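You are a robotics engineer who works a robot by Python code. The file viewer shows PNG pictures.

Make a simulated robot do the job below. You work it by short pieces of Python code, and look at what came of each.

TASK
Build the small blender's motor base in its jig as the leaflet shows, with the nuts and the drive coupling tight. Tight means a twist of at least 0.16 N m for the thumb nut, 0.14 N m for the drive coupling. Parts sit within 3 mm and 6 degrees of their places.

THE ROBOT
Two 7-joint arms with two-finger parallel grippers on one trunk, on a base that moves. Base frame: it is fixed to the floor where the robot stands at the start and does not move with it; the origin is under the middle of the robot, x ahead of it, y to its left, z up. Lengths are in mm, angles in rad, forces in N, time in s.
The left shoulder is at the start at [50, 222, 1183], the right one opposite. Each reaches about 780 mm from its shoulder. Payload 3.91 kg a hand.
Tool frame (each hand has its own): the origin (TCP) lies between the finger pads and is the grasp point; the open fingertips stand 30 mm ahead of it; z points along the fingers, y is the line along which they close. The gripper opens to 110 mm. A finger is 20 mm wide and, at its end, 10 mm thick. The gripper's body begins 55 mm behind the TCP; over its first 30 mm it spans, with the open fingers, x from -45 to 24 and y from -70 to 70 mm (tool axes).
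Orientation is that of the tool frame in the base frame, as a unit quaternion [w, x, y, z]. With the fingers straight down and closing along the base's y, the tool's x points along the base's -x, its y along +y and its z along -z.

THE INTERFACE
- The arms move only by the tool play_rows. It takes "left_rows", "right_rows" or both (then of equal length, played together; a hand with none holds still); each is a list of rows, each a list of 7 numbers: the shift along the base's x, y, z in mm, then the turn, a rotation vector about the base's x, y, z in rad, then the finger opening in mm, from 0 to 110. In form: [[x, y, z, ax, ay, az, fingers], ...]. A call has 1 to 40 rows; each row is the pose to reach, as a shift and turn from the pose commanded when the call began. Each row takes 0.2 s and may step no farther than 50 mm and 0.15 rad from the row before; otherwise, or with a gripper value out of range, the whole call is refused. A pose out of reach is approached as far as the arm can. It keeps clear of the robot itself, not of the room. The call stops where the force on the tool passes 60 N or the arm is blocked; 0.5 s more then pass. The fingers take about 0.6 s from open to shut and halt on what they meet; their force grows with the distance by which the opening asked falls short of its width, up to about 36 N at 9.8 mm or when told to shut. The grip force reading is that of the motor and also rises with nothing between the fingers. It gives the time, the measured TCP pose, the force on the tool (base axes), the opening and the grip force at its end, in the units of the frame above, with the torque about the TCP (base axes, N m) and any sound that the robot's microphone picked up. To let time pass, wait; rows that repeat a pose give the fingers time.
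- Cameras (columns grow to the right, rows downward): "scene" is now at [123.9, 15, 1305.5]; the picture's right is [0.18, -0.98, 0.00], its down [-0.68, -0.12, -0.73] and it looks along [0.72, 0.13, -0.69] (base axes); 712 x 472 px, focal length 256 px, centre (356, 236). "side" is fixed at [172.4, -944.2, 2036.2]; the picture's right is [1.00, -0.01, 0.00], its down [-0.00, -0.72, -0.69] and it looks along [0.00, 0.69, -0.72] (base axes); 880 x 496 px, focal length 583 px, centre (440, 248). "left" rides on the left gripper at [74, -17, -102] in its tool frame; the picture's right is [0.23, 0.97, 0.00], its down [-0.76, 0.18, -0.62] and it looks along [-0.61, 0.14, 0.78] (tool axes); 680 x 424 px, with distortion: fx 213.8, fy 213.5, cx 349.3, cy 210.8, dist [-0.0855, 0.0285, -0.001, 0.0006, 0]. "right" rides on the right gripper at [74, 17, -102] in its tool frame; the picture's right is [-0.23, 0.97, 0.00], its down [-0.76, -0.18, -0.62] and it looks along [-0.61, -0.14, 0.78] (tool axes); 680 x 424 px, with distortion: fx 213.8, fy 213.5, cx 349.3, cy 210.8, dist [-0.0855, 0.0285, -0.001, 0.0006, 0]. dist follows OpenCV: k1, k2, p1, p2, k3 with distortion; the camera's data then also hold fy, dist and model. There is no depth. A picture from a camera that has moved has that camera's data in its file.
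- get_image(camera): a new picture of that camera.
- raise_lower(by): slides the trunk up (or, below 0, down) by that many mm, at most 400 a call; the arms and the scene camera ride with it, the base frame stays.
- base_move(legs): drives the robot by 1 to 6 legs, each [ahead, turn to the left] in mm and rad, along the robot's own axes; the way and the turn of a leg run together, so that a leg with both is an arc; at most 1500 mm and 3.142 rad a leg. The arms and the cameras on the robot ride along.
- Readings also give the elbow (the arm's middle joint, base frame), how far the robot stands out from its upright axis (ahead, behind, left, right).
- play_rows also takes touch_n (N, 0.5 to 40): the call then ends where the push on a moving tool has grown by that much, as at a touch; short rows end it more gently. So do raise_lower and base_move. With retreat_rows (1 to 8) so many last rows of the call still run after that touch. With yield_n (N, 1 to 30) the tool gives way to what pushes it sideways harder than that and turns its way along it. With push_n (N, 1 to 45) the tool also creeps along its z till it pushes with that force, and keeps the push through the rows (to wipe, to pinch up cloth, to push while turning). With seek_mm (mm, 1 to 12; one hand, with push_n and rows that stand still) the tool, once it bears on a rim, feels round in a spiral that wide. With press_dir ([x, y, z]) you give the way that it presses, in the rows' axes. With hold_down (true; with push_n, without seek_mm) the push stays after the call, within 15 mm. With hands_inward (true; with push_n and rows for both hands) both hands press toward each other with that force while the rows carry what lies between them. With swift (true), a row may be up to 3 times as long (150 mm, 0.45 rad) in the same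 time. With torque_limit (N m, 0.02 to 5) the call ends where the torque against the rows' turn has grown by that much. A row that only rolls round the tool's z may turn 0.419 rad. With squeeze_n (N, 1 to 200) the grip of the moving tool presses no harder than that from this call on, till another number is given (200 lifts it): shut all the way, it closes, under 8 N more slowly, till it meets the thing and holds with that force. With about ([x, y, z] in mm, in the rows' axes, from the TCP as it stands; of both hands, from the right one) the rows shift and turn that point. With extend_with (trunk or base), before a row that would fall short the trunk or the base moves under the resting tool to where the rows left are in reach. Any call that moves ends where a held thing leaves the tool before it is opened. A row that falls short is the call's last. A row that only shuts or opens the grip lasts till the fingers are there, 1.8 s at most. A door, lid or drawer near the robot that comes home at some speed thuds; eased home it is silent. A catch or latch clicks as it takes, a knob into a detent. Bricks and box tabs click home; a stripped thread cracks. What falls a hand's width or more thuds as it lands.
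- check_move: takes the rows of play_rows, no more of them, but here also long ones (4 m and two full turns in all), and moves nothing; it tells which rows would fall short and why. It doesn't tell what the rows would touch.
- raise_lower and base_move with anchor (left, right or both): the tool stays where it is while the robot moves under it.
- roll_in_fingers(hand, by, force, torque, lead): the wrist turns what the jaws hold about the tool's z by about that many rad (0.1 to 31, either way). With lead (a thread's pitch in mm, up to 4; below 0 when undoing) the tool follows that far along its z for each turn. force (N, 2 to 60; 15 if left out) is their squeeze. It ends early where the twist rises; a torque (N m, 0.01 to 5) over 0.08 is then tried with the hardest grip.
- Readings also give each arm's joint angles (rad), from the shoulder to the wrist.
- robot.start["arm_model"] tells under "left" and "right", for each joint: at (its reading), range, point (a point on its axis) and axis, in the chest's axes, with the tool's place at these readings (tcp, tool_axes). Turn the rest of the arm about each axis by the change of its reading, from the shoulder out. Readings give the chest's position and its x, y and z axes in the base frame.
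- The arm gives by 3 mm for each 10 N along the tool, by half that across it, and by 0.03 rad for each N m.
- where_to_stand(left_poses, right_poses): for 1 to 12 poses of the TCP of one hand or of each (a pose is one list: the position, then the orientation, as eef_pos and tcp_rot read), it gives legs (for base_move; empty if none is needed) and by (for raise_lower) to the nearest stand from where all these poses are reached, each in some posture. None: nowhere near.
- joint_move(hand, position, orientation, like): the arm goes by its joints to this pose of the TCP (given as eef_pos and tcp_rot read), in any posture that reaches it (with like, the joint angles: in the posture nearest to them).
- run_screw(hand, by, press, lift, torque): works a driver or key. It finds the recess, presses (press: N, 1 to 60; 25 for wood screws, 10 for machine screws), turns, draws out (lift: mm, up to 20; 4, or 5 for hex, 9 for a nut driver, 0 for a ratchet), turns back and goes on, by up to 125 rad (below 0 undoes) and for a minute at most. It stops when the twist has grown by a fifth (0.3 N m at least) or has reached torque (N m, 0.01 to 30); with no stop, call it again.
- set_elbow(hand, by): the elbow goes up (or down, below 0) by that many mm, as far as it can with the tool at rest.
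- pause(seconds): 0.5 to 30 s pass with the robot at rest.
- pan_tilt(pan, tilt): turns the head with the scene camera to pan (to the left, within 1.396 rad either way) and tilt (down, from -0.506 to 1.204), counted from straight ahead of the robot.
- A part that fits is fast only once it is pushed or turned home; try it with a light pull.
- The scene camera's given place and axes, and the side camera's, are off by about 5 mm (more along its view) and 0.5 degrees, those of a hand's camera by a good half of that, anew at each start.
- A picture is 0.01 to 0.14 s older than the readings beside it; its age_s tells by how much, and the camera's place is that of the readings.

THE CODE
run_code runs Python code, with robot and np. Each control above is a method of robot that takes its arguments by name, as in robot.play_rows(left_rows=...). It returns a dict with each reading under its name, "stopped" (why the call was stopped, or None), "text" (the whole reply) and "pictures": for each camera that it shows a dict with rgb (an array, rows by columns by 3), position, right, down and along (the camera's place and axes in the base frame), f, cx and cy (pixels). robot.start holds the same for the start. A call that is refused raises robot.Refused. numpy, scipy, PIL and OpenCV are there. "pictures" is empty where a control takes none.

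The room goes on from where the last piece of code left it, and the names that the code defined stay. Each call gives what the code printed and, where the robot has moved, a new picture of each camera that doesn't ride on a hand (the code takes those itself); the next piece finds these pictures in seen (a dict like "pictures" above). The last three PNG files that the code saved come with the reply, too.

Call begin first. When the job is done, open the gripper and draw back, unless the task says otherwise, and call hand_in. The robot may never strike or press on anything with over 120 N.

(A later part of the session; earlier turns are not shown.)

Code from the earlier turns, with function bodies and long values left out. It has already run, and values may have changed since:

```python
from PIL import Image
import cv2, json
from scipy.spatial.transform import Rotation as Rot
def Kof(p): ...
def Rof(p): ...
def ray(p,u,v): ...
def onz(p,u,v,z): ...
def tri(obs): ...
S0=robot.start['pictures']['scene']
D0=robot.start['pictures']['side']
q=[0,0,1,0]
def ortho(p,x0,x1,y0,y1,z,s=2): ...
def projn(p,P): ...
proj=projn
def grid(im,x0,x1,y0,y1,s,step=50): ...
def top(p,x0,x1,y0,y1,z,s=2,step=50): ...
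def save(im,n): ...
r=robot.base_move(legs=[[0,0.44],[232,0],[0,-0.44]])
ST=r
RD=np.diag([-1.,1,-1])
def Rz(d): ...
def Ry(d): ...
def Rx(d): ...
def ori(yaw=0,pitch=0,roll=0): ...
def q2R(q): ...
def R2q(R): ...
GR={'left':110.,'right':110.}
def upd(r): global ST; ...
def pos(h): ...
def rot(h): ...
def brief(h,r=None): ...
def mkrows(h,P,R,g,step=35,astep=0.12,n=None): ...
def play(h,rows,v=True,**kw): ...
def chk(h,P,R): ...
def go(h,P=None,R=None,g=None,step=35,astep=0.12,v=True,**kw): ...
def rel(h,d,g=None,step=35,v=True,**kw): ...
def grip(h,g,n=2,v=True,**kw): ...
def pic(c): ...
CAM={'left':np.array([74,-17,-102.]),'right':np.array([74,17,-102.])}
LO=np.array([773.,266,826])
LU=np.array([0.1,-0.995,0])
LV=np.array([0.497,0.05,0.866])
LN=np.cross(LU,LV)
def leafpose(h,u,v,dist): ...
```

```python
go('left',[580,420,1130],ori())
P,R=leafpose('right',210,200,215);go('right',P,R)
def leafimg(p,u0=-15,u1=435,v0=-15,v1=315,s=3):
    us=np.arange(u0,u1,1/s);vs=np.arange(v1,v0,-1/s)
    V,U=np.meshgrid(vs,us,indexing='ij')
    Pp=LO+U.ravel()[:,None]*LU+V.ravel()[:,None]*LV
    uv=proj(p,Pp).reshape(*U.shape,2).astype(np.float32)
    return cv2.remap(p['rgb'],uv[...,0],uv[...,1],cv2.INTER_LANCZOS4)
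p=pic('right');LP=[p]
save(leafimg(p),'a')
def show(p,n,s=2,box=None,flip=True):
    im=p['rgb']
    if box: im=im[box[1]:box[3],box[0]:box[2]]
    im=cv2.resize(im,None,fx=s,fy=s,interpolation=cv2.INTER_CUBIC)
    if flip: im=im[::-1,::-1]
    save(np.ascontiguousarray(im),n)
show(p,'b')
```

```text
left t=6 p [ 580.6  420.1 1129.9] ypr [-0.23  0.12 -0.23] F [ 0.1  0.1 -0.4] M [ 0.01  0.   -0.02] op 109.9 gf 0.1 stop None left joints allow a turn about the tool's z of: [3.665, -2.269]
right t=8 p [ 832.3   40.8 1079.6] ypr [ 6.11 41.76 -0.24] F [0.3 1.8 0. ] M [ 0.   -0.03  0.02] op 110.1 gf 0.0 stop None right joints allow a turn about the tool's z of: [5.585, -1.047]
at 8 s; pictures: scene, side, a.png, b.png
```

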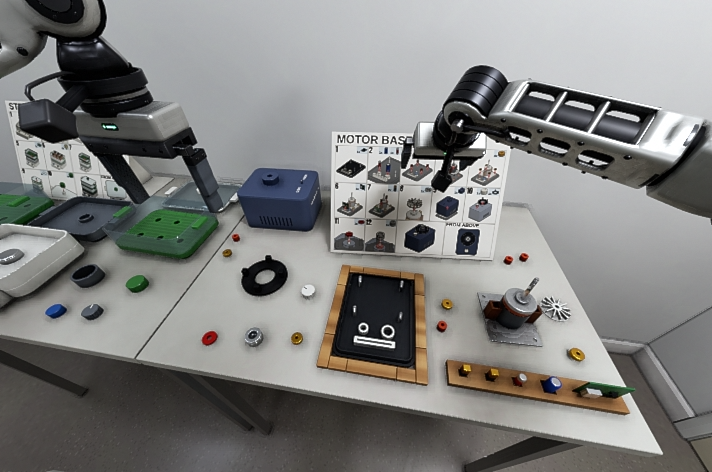

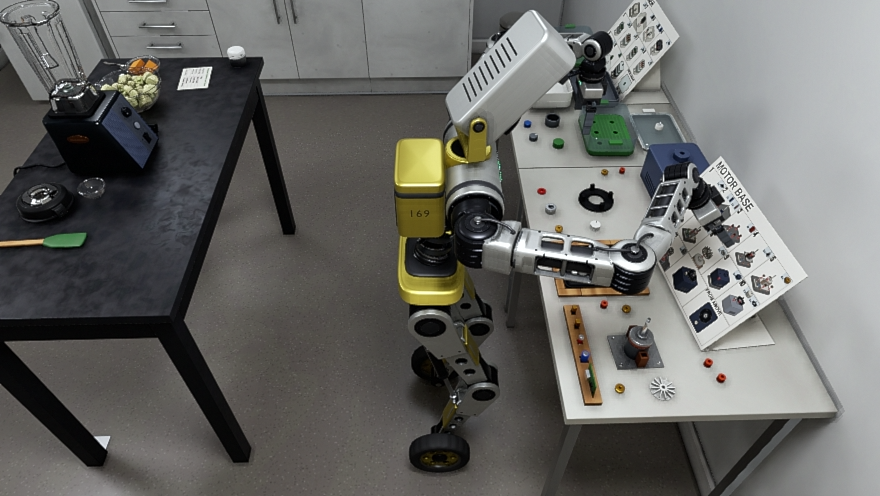

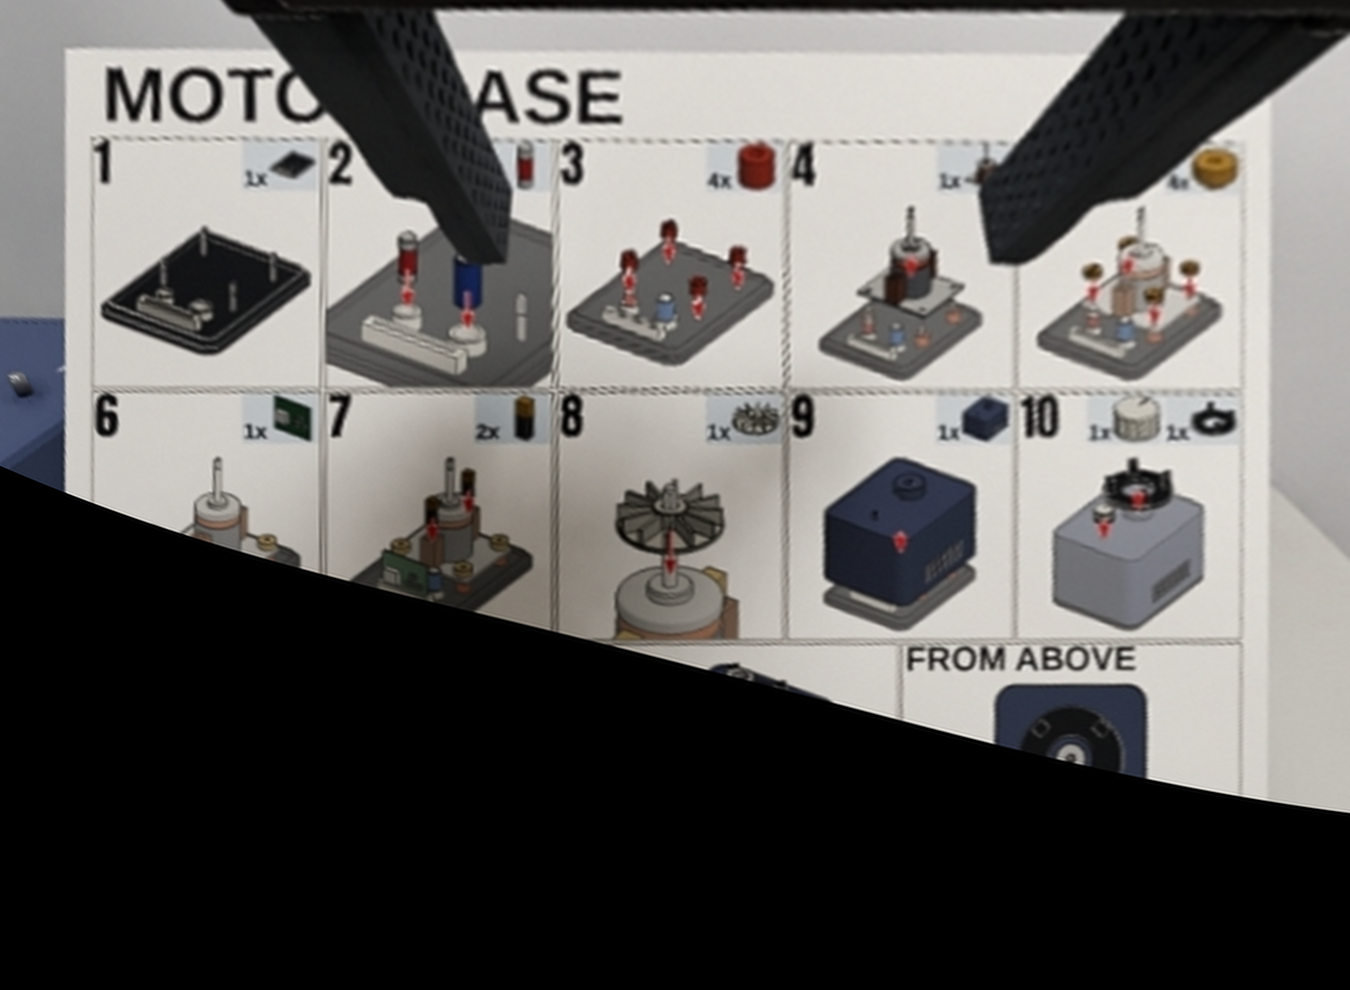

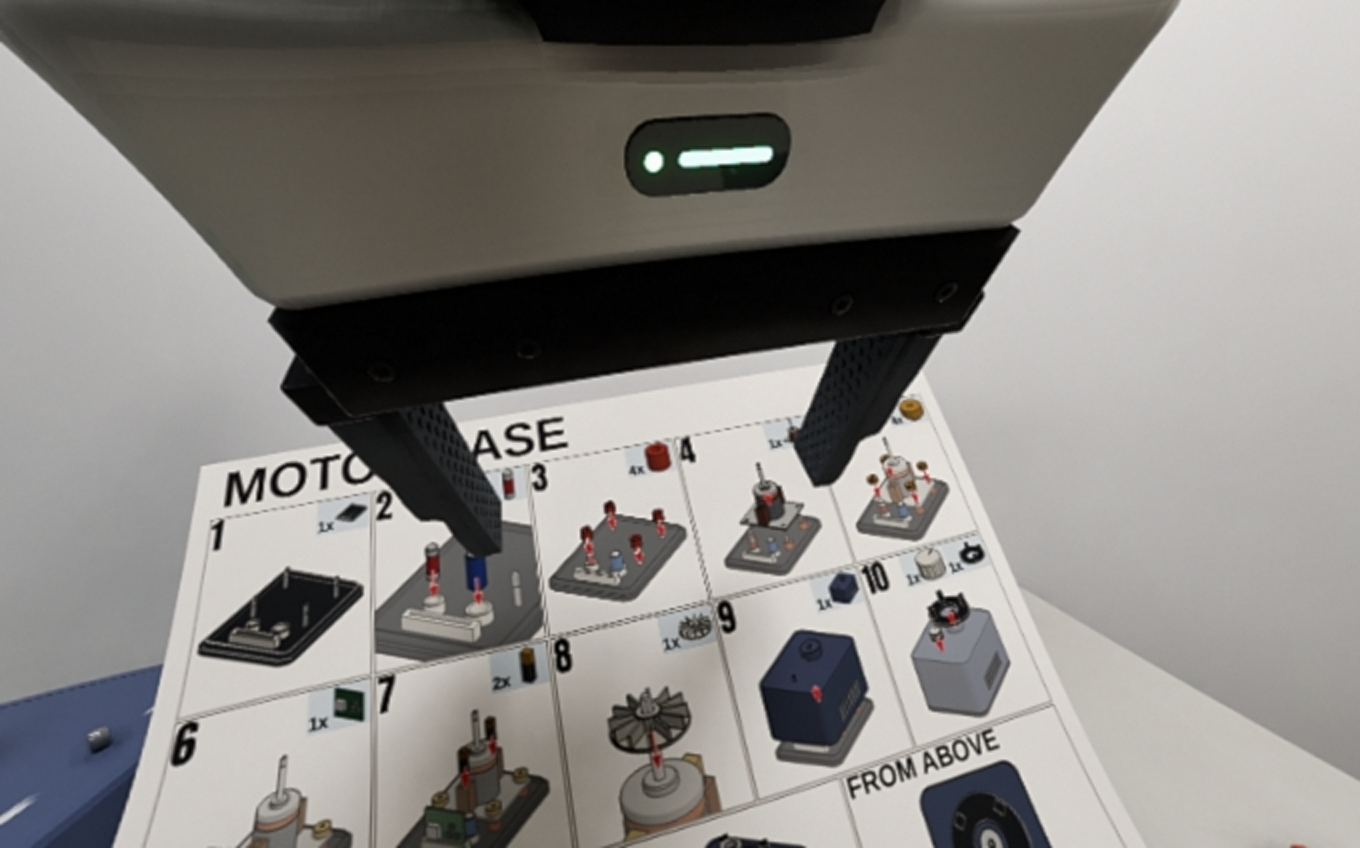

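```python
LV_={}
for u,v in [(95,240),(210,240),(330,240),(330,160),(210,160),(95,160),(95,80),(200,80),(300,85)]:
    P,R=leafpose('right',u,v,185);go('right',P,R,v=False)
    LV_[u,v]=pic('right')
brief('right')
go('right',[720,-20,1060],ori(5,42))
save(leafimg(LV_[95,240],5,175,180,275,8),'a')
save(leafimg(LV_[210,240],160,325,180,275,8),'b')
save(leafimg(LV_[330,240],240,410,180,275,8),'c')
```

```text
right t=18 p [808.8 -50.3 965.7] ypr [ 5.31 41.9   0.54] F [ 0.5  0.4 -0.1] M [0.   0.01 0.  ] op 110.1 gf 0.1 stop None right joints allow a turn about the tool's z of: [5.76, -1.571]
right t=20 p [ 720.3  -18.4 1060.6] ypr [ 5.51 42.12 -0.28] F [ 0.4  0.1 -0.1] M [ 0.   -0.03 -0.01] op 110.1 gf 0.1 stop None right joints allow a turn about the tool's z of: [5.585, -1.571]
at 20 s; pictures: scene, side, a.png, b.png, c.png
```

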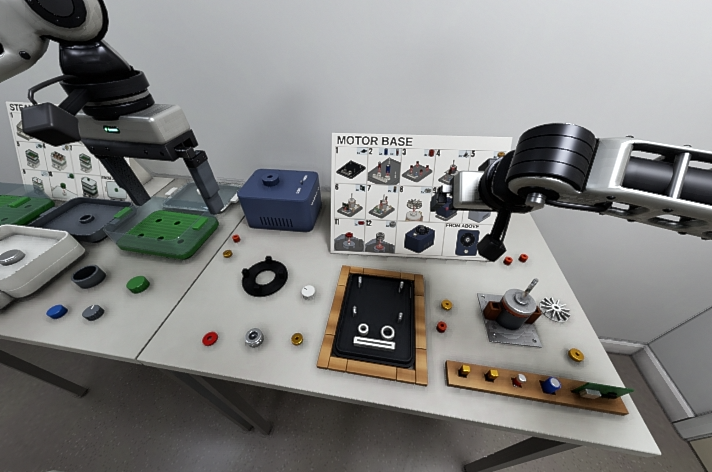

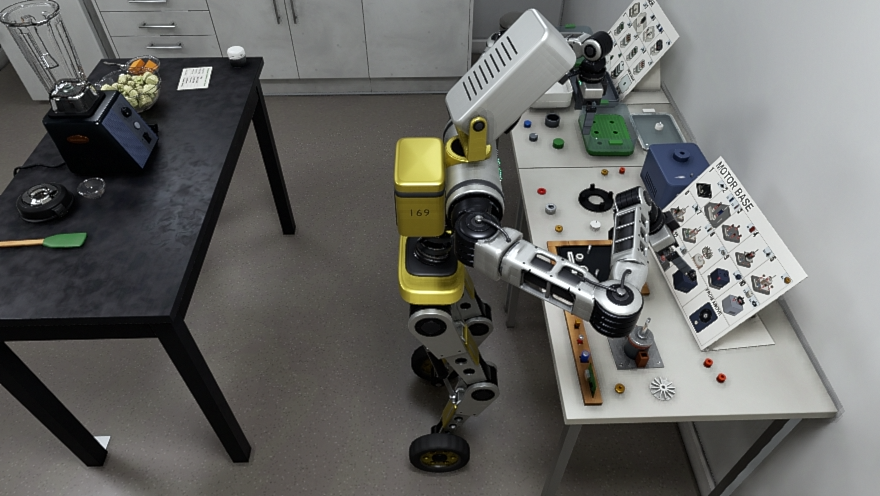

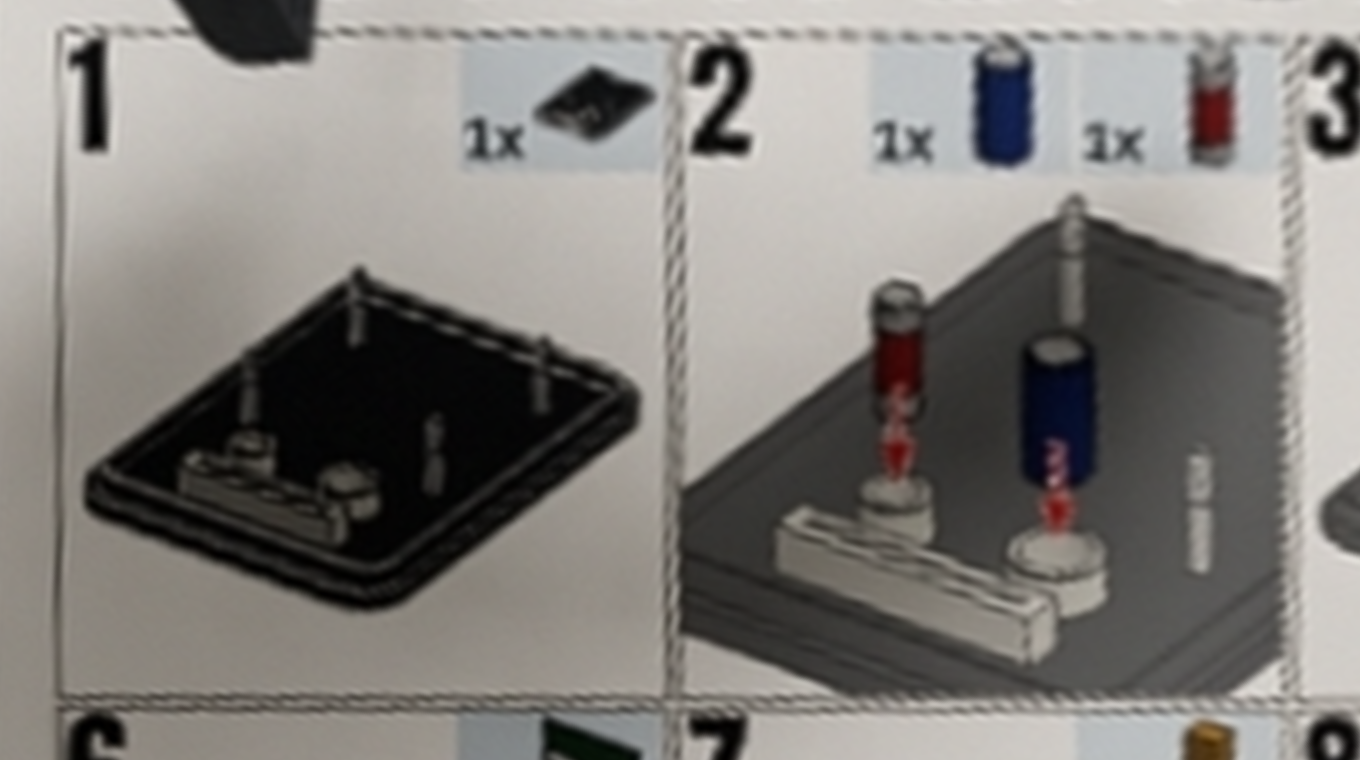

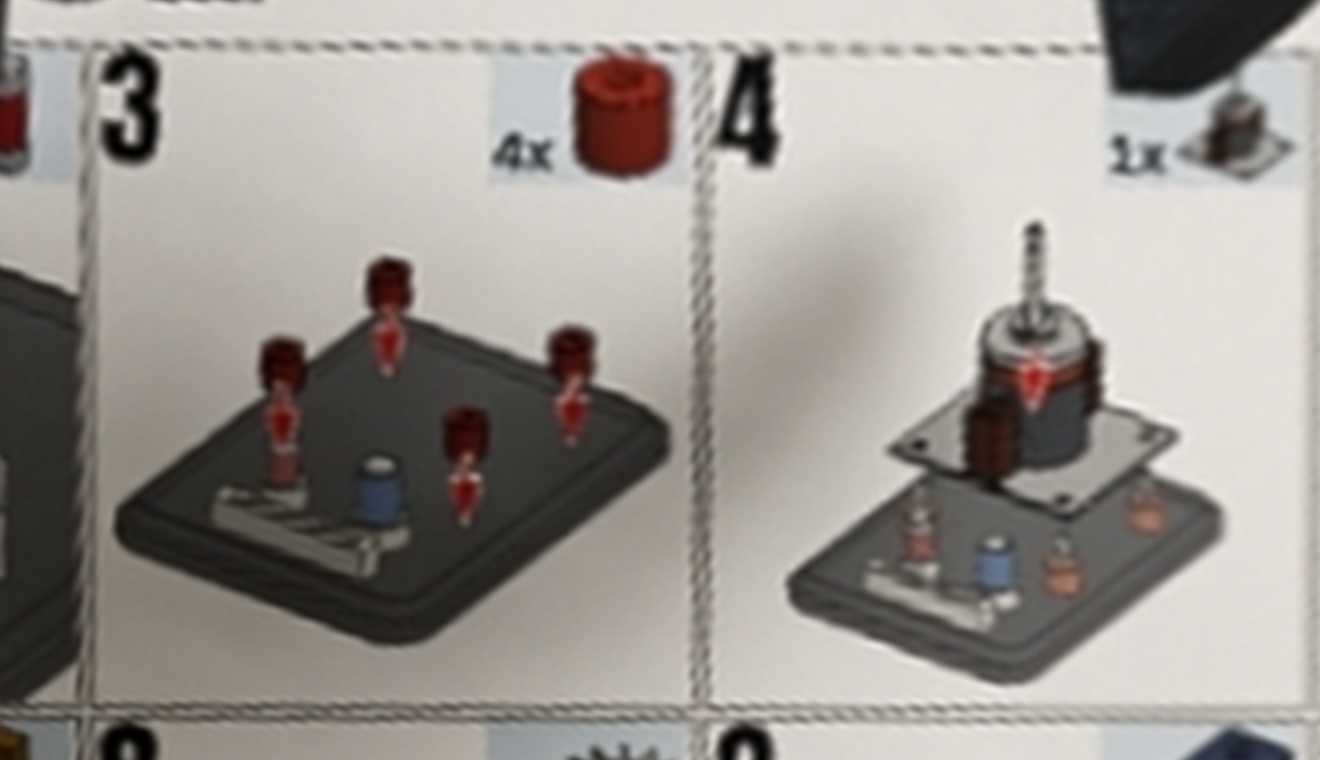

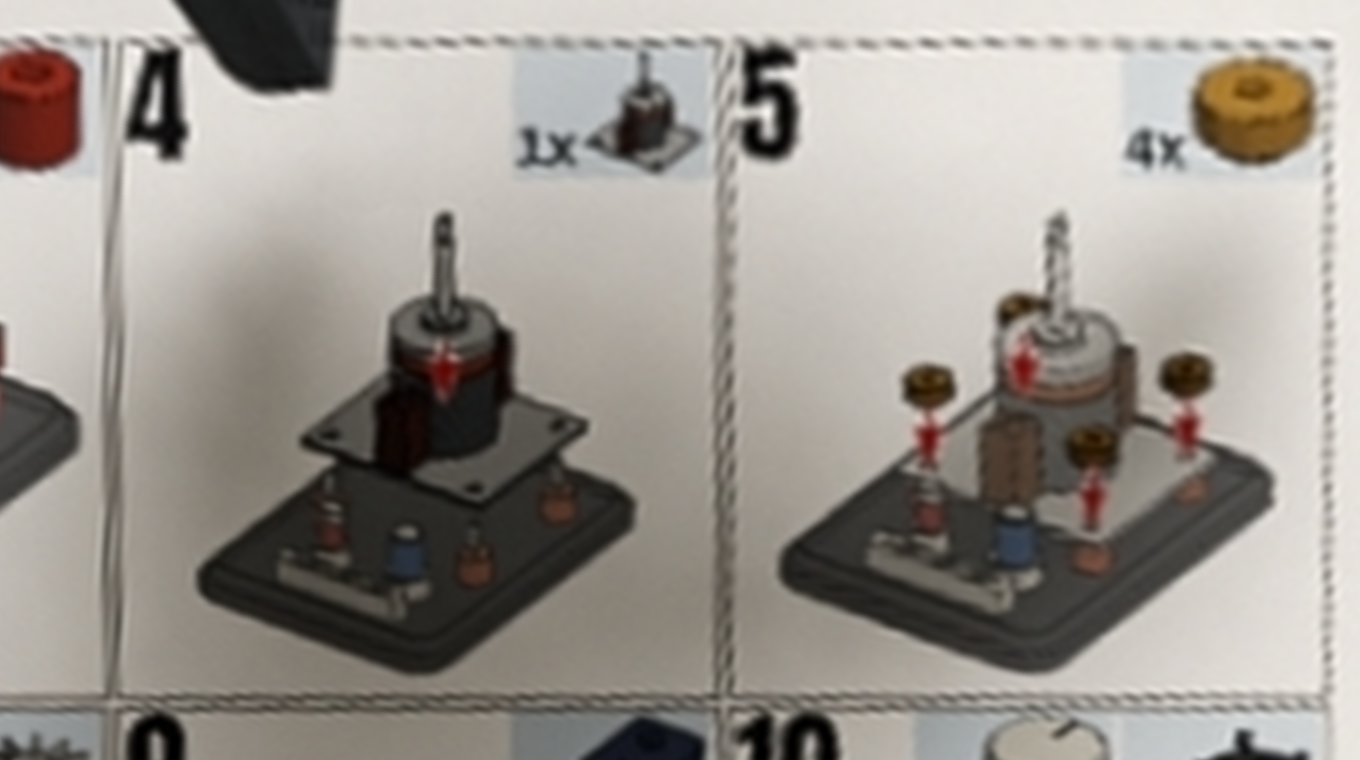

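```python
save(leafimg(LV_[95,160],5,175,95,190,8),'a')
save(leafimg(LV_[210,160],160,325,95,190,8),'b')
save(leafimg(LV_[330,160],240,410,95,190,8),'c')
```

```text
at 20 s; pictures: a.png, b.png, c.png
```

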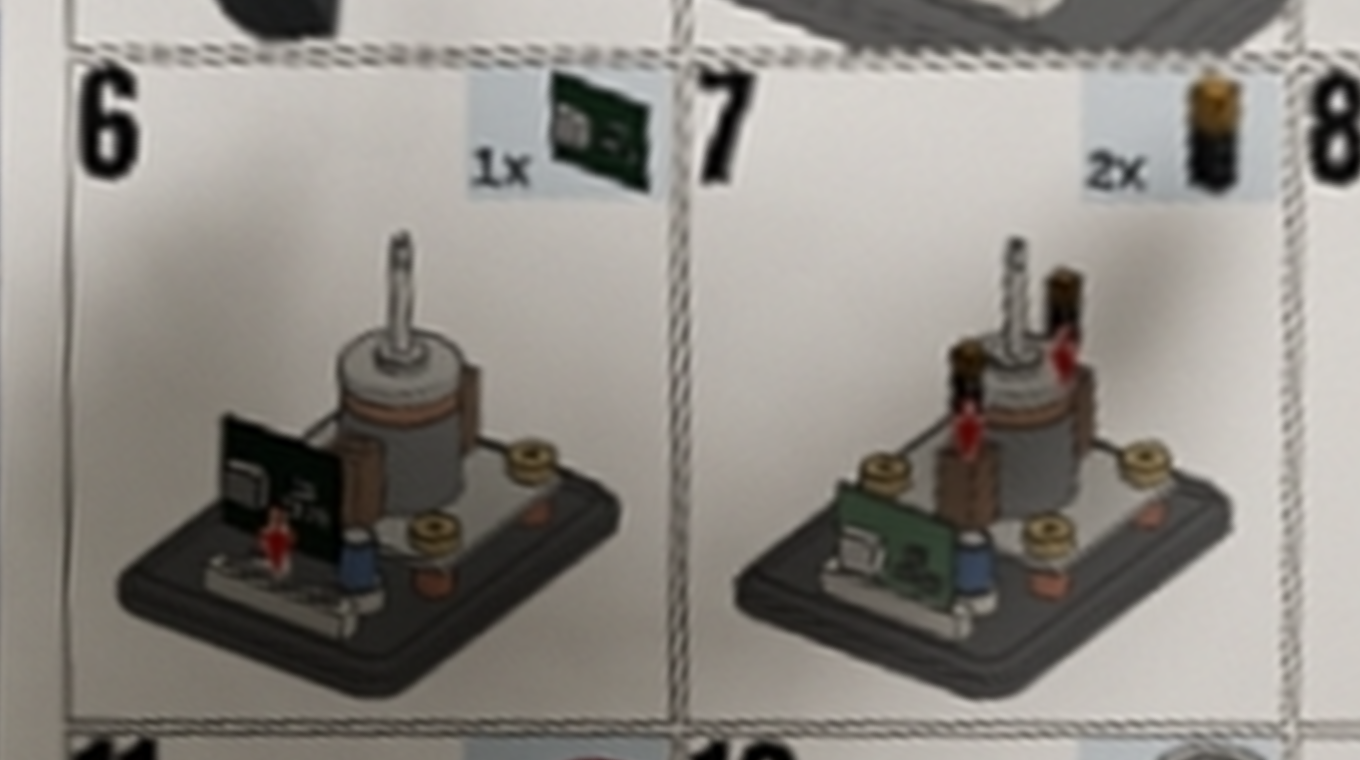

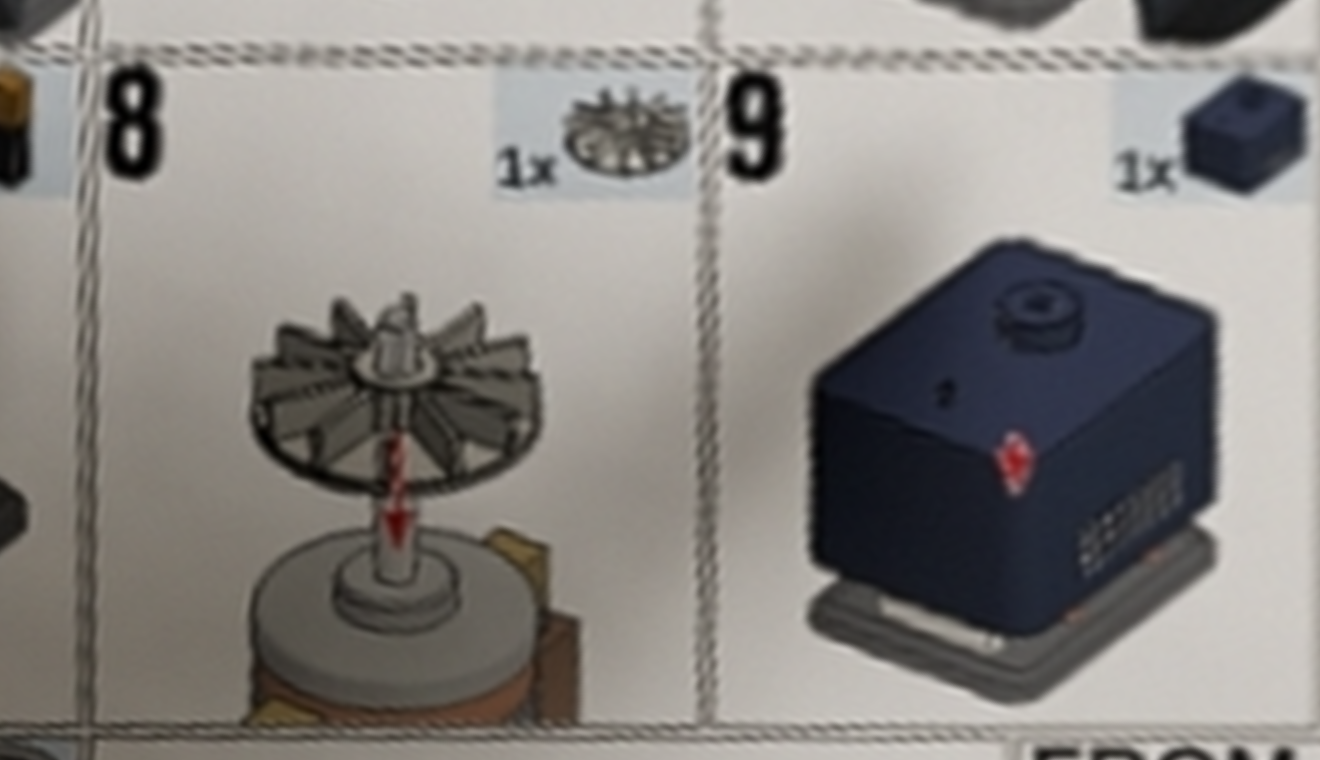

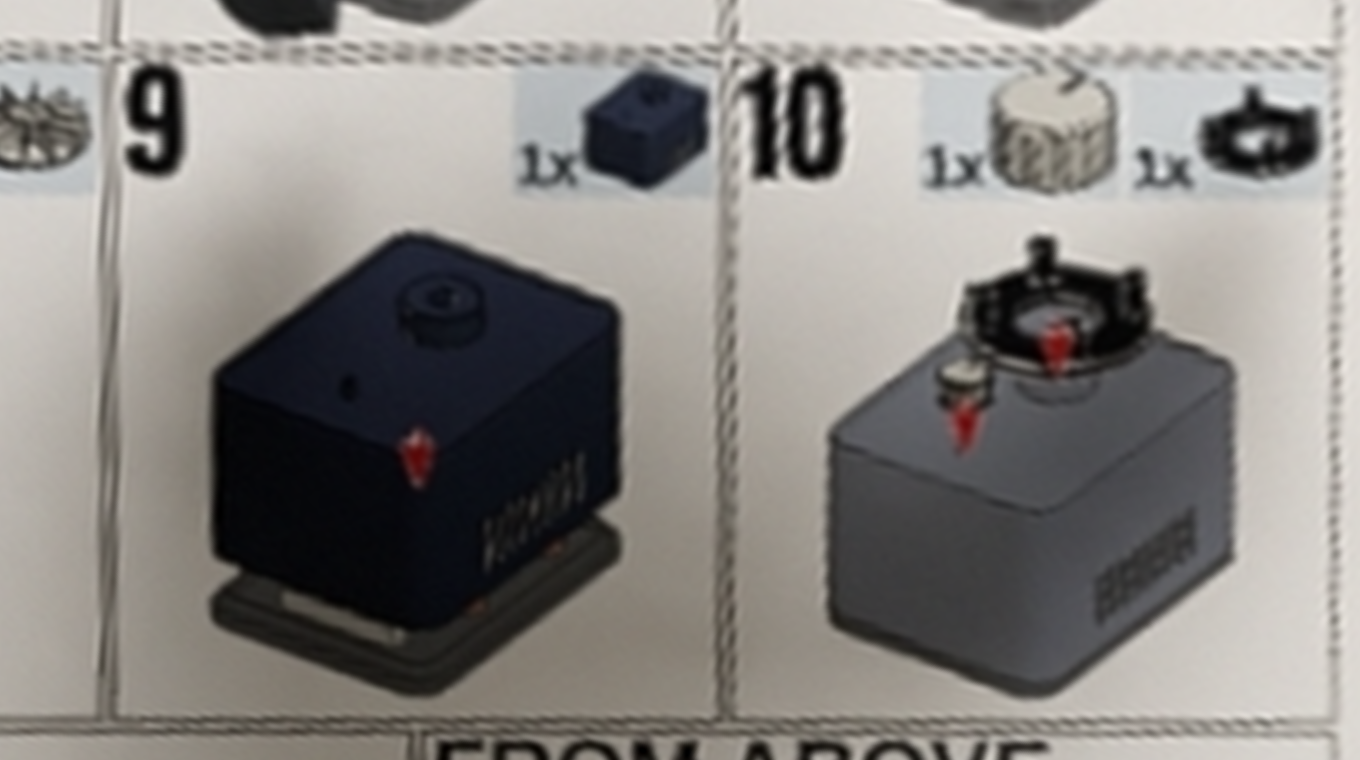

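```python
save(leafimg(LV_[95,80],5,175,10,105,8),'a')
save(leafimg(LV_[200,80],160,325,10,105,8),'b')
save(leafimg(LV_[300,85],270,410,10,105,10),'c')
```

```text
at 20 s; pictures: a.png, b.png, c.png
```

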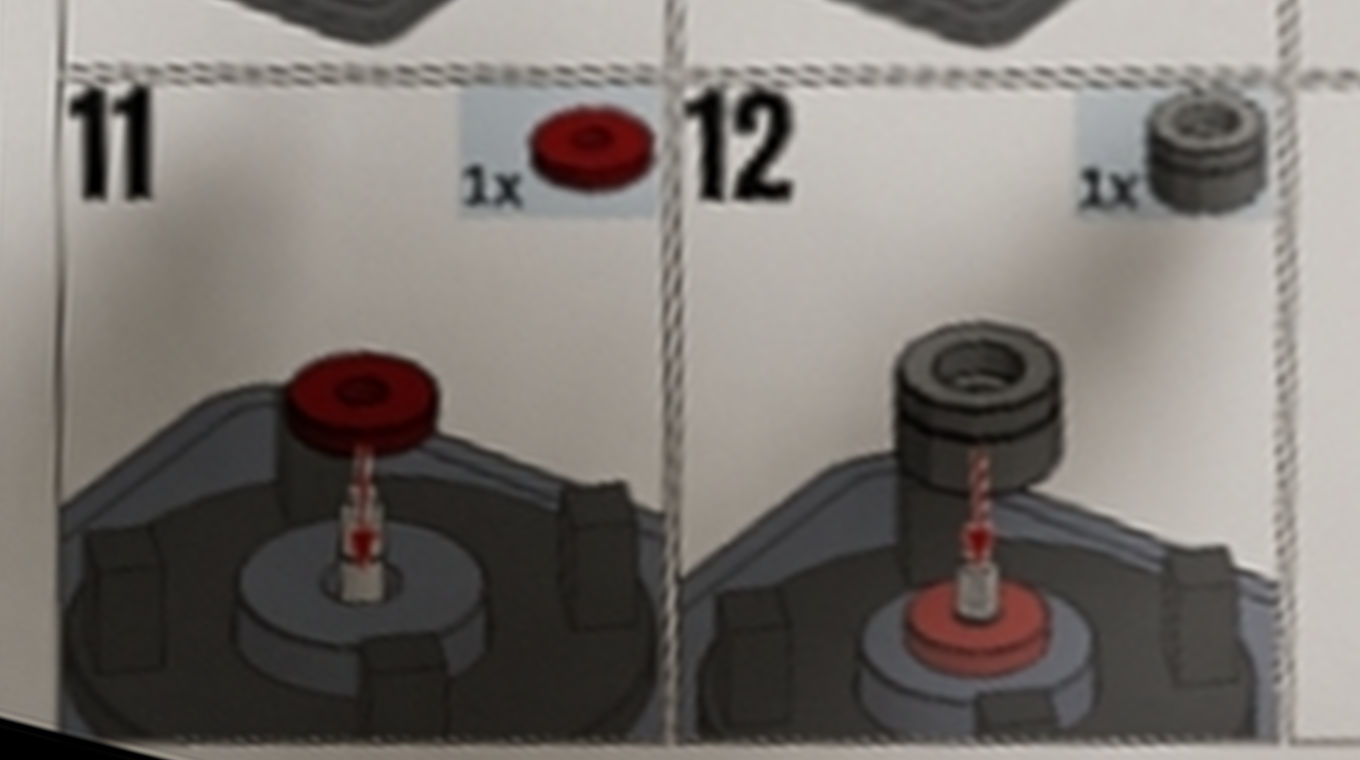

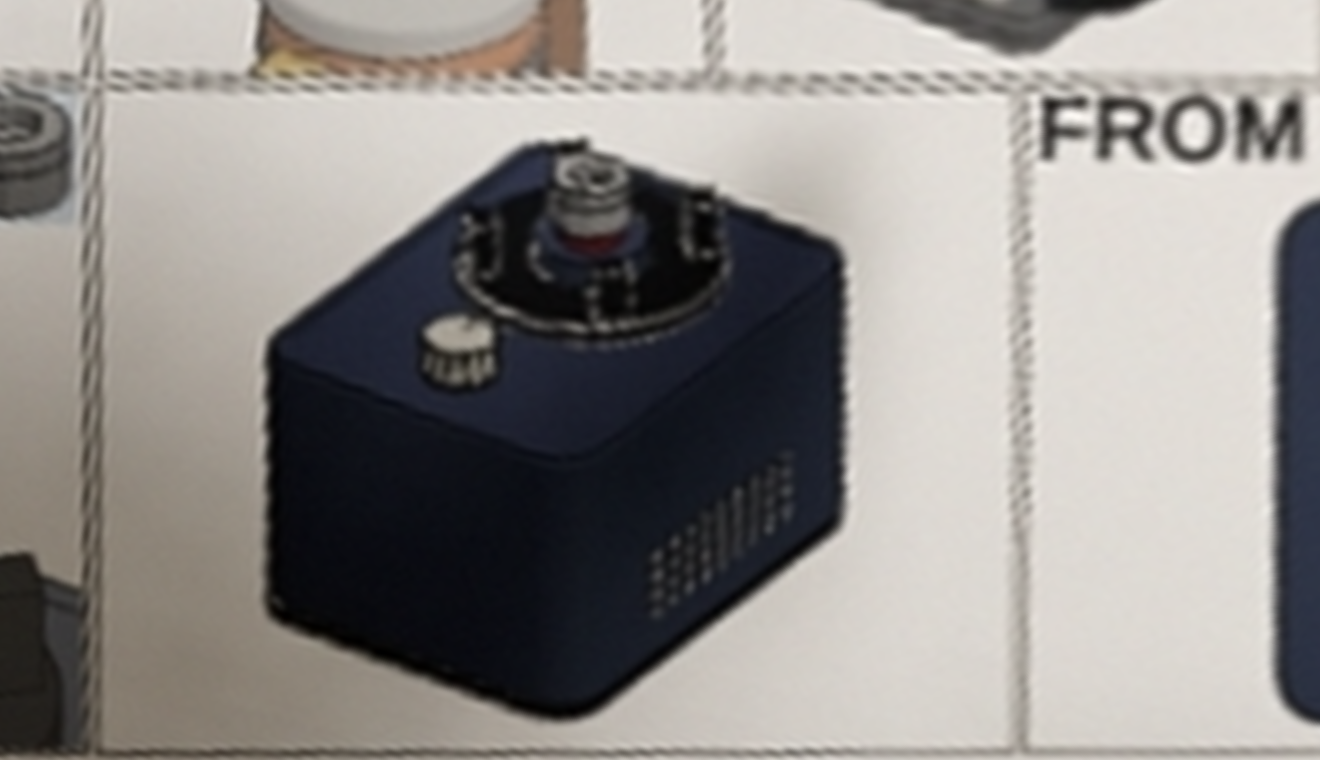

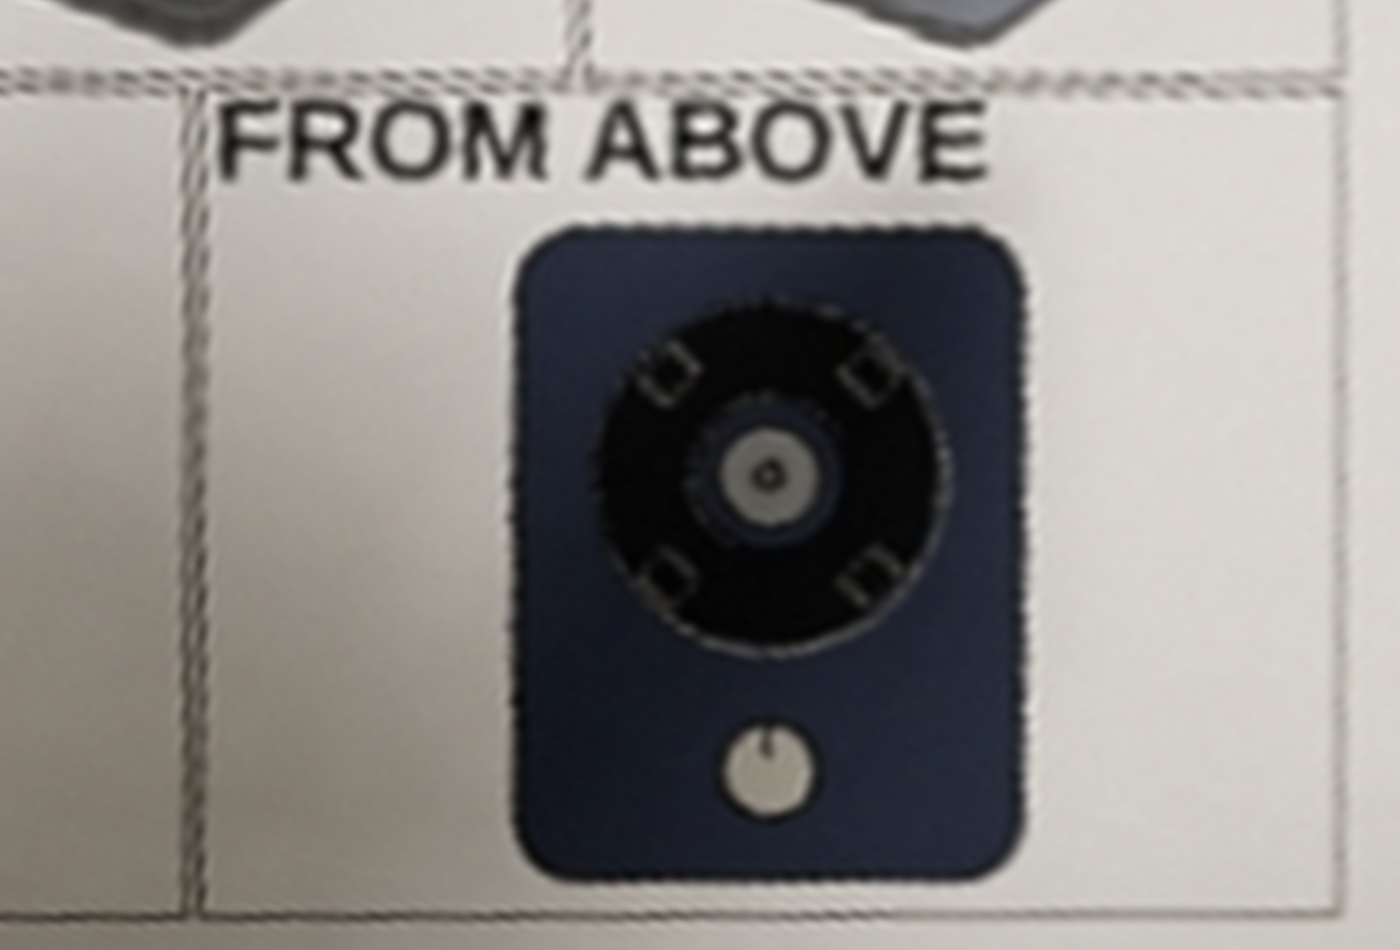

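```python
import time
for k,p in list(LV_.items())[:4]:
    print(p['R'].T@(p['position']-p['tcp']),(Rof(p)@p['R']).ravel())
def calpose(h,yaw,pitch,spin,dist,u=210,v=150):
    R=ori(yaw,pitch)
    vd=R@np.array([-np.sin(np.radians(15)),0,np.cos(np.radians(15))])
    R=Rot.from_rotvec(vd*np.radians(spin)).as_matrix()@R
    T=LO+LU*u+LV*v
    C=T-vd*dist
    return C-R@CAM[h],R
def clear(h,P,R):
    pts=np.array([[x,y,z] for x in(-10,10) for y in(-66,66) for z in (30,)]+[[x,y,z] for x in(-45,24) for y in(-70,70) for z in(-55,-130)]+[CAM[h]+[30,dy,0] for dy in(-30,30)])
    W=P+pts@R.T
    return ((W-LO)@LN).min().round(),W[:,2].min().round()
CP=[(5,45,0,230),(5,45,45,230),(5,45,90,230),(5,45,135,240),(30,45,60,250),(30,45,0,250),(5,20,0,240),(-20,35,0,260),(5,45,-45,230),(15,60,0,280)]
for c in CP:
    P,R=calpose('right',*c);print(c,P,clear('right',P,R),chk('right',P,R))
```

```text
[  72.34   18.43 -104.14] [-0.23  0.97  0.   -0.76 -0.18 -0.62 -0.61 -0.14  0.78]
[  74.4    16.5  -102.95] [-0.23  0.97 -0.   -0.76 -0.18 -0.62 -0.61 -0.14  0.78]
[  72.69   16.1  -100.97] [-0.23  0.97  0.   -0.76 -0.18 -0.62 -0.61 -0.14  0.78]
[  74.32   17.19 -102.9 ] [-0.23  0.97 -0.   -0.76 -0.18 -0.62 -0.61 -0.14  0.78]
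(5, 45, 0, 230) [ 795.58   41.1  1051.1 ] (np.float64(80.0), np.float64(1023.0)) every row is in reach
(5, 45, 45, 230) [ 785.36   13.21 1029.26] (np.float64(81.0), np.float64(965.0)) every row is in reach
(5, 45, 90, 230) [767.11  10.42 997.34] (np.float64(81.0), np.float64(924.0)) every row is in reach
(5, 45, 135, 240) [742.88  33.62 979.05] (np.float64(90.0), np.float64(922.0)) right hand would fall short: row 15, 16, 17, 18, 19, 20 (row 15: joint 5 at its end (1 is at the shoulder); short by 3.0 mm and 0.052 rad; another posture of the arm reaches the last pose; with extend_with the robot looks for a place from which the rows are in reach)
(30, 45, 60, 250) [ 796.46  -31.96 1028.83] (np.float64(63.0), np.float64(959.0)) every row is in reach
(30, 45, 0, 250) [ 797.33    3.8  1061.1 ] (np.float64(66.0), np.float64(1033.0)) every row is in reach
(5, 20, 0, 240) [ 836.92   44.72 1081.96] (np.float64(62.0), np.float64(1050.0)) every row is in reach
(-20, 35, 0, 260) [ 787.51   75.95 1081.92] (np.float64(78.0), np.float64(1052.0)) every row is in reach
(5, 45, -45, 230) [ 791.78   77.76 1050.08] (np.float64(80.0), np.float64(986.0)) every row is in reach
(15, 60, 0, 280) [ 732.77   10.57 1041.46] (np.float64(125.0), np.float64(1002.0)) every row is in reach
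at 20 s; pictures: scene, side
```

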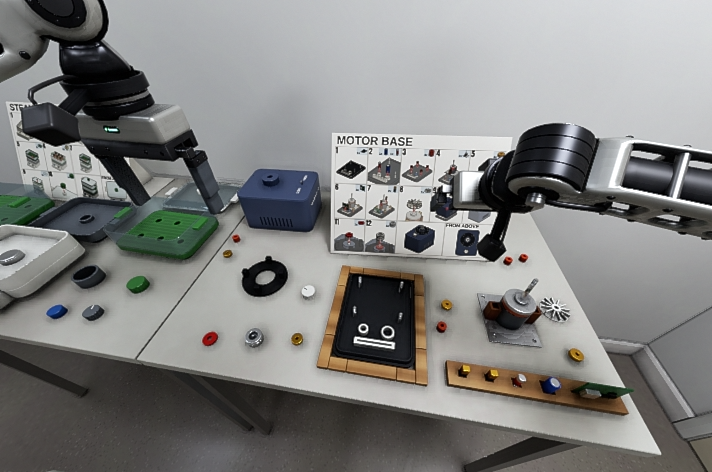

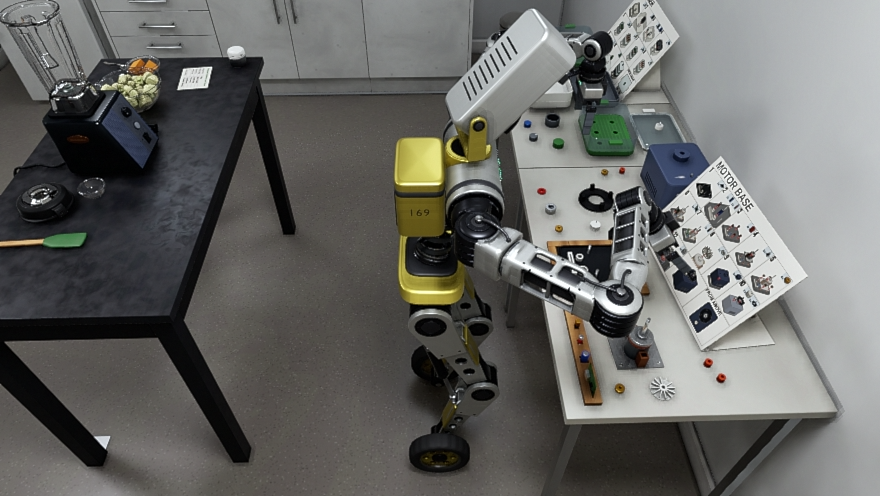

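```python
for i in range(4):
    p=pic('right');print(p['position'],p['R'].T@(p['position']-p['tcp']),p['age_s'])
for i in range(3):
    upd(robot.pause(seconds=0.5));brief('right');p=pic('right');print(p['position'],p['R'].T@(p['position']-p['tcp']),ST['robot x, y, heading'],ST['chest position'])
rel('right',[20,0,0])
for i in range(3):
    p=pic('right');print(p['position'],p['R'].T@(p['position']-p['tcp']),p['age_s'])
    upd(robot.pause(seconds=0.5));brief('right')
```

```text
[ 595.2  -13.4 1087.3] [  74.09   16.49 -103.08] 0.039
[ 595.2  -13.4 1087.3] [  74.09   16.49 -103.08] 0.039
[ 595.2  -13.4 1087.3] [  74.09   16.49 -103.08] 0.039
[ 595.2  -13.4 1087.3] [  74.09   16.49 -103.08] 0.039
right t=20 p [ 720.4  -18.5 1060.6] ypr [ 5.51 42.12 -0.28] F [ 0.3 -0.8 -0.4] M [-0.03  0.02  0.02] op 110.1 gf 0.0 stop None
[ 595.3  -13.5 1087.3] [  74.09   16.49 -103.08] [207.2, 97.1, 0.009] [207.8, 97.0, 1192.4]
right t=21 p [ 720.4  -18.7 1060.5] ypr [ 5.23 42.13 -0.17] F [0.  0.4 0.3] M [0.   0.03 0.02] op 110.1 gf 0.1 stop None
[ 595.3  -13.6 1087.2] [  74.14   16.17 -103.1 ] [207.2, 97.1, 0.009] [207.8, 97.0, 1192.4]
right t=22 p [ 720.4  -18.7 1060.5] ypr [ 5.23 42.13 -0.17] F [0.2 0.3 0.6] M [ 0.01  0.03 -0.03] op 110.1 gf 0.1 stop None
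[ 595.3  -13.7 1087.2] [  74.15   16.07 -103.11] [207.2, 97.1, 0.009] [207.8, 97.0, 1192.4]
right t=22 p [ 738.8  -17.4 1059.5] ypr [ 5.36 41.98 -0.22] F [ 0.5 -0.4  1. ] M [ 0.01  0.   -0.02] op 110.1 gf 0.1 stop None right joints allow a turn about the tool's z of: [5.585, -1.571]
[ 615.1  -12.4 1086.9] [  72.88   16.15 -102.49] 0.046
right t=23 p [ 738.6  -17.5 1059.8] ypr [ 5.37 42.12 -0.23] F [-0.2 -0.8  0. ] M [-0.01  0.02 -0.01] op 110.1 gf 0.1 stop None
[ 615.2  -13.  1087.3] [  72.36   15.63 -102.58] 0.02
right t=23 p [ 738.7  -17.6 1059.7] ypr [ 5.37 42.12 -0.23] F [0. 0. 0.] M [ 0.   -0.01 -0.01] op 110.1 gf 0.1 stop None
[ 615.3  -13.  1087.2] [  72.36   15.73 -102.58] 0.028
right t=24 p [ 738.7  -17.6 1059.7] ypr [ 5.37 42.12 -0.23] F [-0.5  0.4  0.1] M [-0.02  0.   -0.01] op 110.1 gf 0.1 stop None
at 24 s; pictures: scene, side
```

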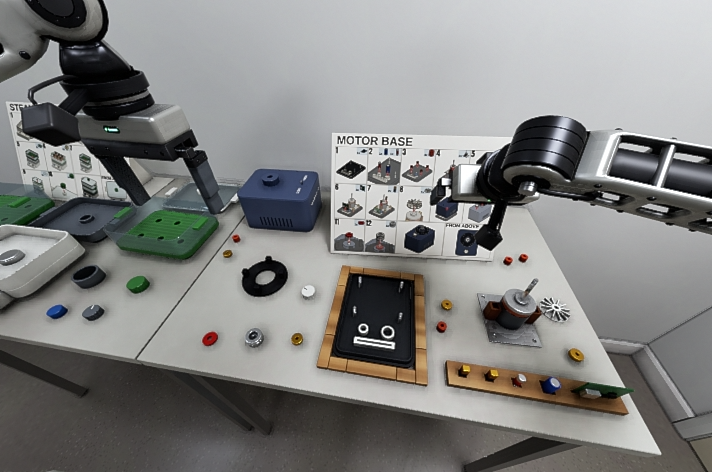

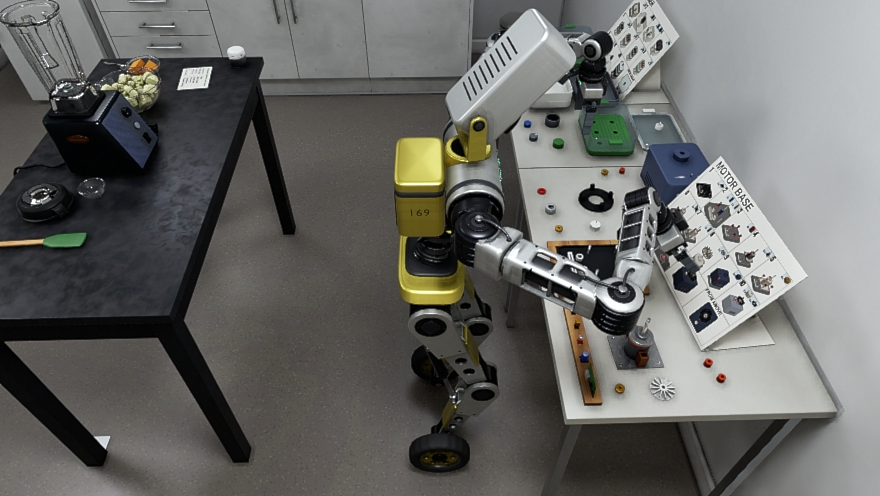

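```python
CMD={h:[pos(h),rot(h)] for h in('left','right')}
CV={'right':[],'left':[]}
def goc(h,P,R):
    P0,R0=CMD[h];d=P-P0;w=Rot.from_matrix(R@R0.T).as_rotvec()
    n=int(max(1,np.ceil(np.linalg.norm(d)/35),np.ceil(np.linalg.norm(w)/0.12)))
    r=play(h,[[*(d*k/n),*(w*k/n),GR[h]] for k in range(1,n+1)]+[[*d,*w,GR[h]]]*2,v=False)
    CMD[h]=[P,R];return r
for c in [(5,45,0,230),(5,45,-45,230),(-20,35,0,260),(5,20,0,240),(5,20,45,240),(5,45,45,230),(5,45,90,230),(5,30,90,230),(30,45,60,250),(30,45,0,250),(15,60,0,280),(5,45,0,200),(5,40,-30,215),(5,45,0,290)]:
    P,R=calpose('right',*c)
    t=chk('right',P,R);cl=clear('right',P,R)
    if 'every row' not in t or cl[0]<40 or cl[1]<915: print('skip',c,t,cl);continue
    goc('right',P,R);p=pic('right');p['cmd']=(P,R);CV['right'].append(p)
    print(c,p['tcp']-P,np.degrees(Rot.from_matrix(p['R']@R.T).as_rotvec()),p['position']-(P+R@CAM['right']),ST['right_elbow'])
save(np.vstack([np.hstack([leafimg(p,s=1) for p in CV['right'][i:i+3]]) for i in (0,3,6,9)]),'a')
```

```text
(5, 45, 0, 230) [-0.88 -1.4   0.5 ] [ 0.13  0.19 -0.23] [-0.02 -1.09  2.7 ] [538.3, -233.2, 1184.3]
(5, 45, -45, 230) [ 0.22 -1.36  0.32] [-0.13  0.   -0.55] [-0.62 -0.29  1.4 ] [554.3, -165.3, 1223.1]
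(-20, 35, 0, 260) [ 0.19 -1.95 -0.32] [-0.07  0.24 -0.33] [1.01 0.13 2.58] [556.0, -143.0, 1209.8]
(5, 20, 0, 240) [ 0.88 -2.92 -0.16] [-0.01  0.17 -0.34] [ 1.18 -1.15  1.  ] [552.2, -146.8, 1211.2]
(5, 20, 45, 240) [-0.18 -2.32  0.31] [ 0.09  0.4  -0.18] [ 4.18 -2.85  1.  ] [538.1, -219.7, 1171.5]
(5, 45, 45, 230) [-0.56 -1.31 -1.46] [-0.11  0.36 -0.19] [ 1.08 -2.39  0.3 ] [501.1, -279.0, 1121.7]
(5, 45, 90, 230) [ 0.29 -1.62 -0.74] [0.19 0.29 0.23] [ 1.68 -3.29  1.  ] [453.9, -295.0, 1047.3]
(5, 30, 90, 230) [ 0.62 -4.17 -0.4 ] [0.38 0.16 0.17] [ 0.87 -3.38 -0.43] [487.6, -276.5, 1081.1]
(30, 45, 60, 250) [ 1.04 -1.44  0.07] [-0.16  0.07 -0.26] [ 1.05 -2.2   0.4 ] [465.2, -321.6, 1109.7]
(30, 45, 0, 250) [ 0.87 -3.9   0.7 ] [-0.12 -0.04 -0.32] [ 1.15 -2.1   0.3 ] [506.1, -292.7, 1156.1]
(15, 60, 0, 280) [ 2.03 -2.47  1.94] [-0.12  0.08 -0.33] [ 1.29 -1.75  2.93] [483.7, -304.0, 1117.7]
(5, 45, 0, 200) [ 2.64 -3.87  0.5 ] [-0.28  0.13 -0.15] [ 2.9  -3.95  2.4 ] [535.9, -214.0, 1140.7]
(5, 40, -30, 215) [ 0.99 -1.57  0.84] [-0.1   0.12 -0.22] [ 1.4  -0.2   0.98] [553.8, -173.4, 1175.0]
(5, 45, 0, 290) [ 0.48 -2.27  1.9 ] [ 0.17  0.19 -0.34] [ 0.94 -2.16  2.8 ] [526.8, -247.7, 1157.5]
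at 48 s; pictures: scene, side, a.png
```

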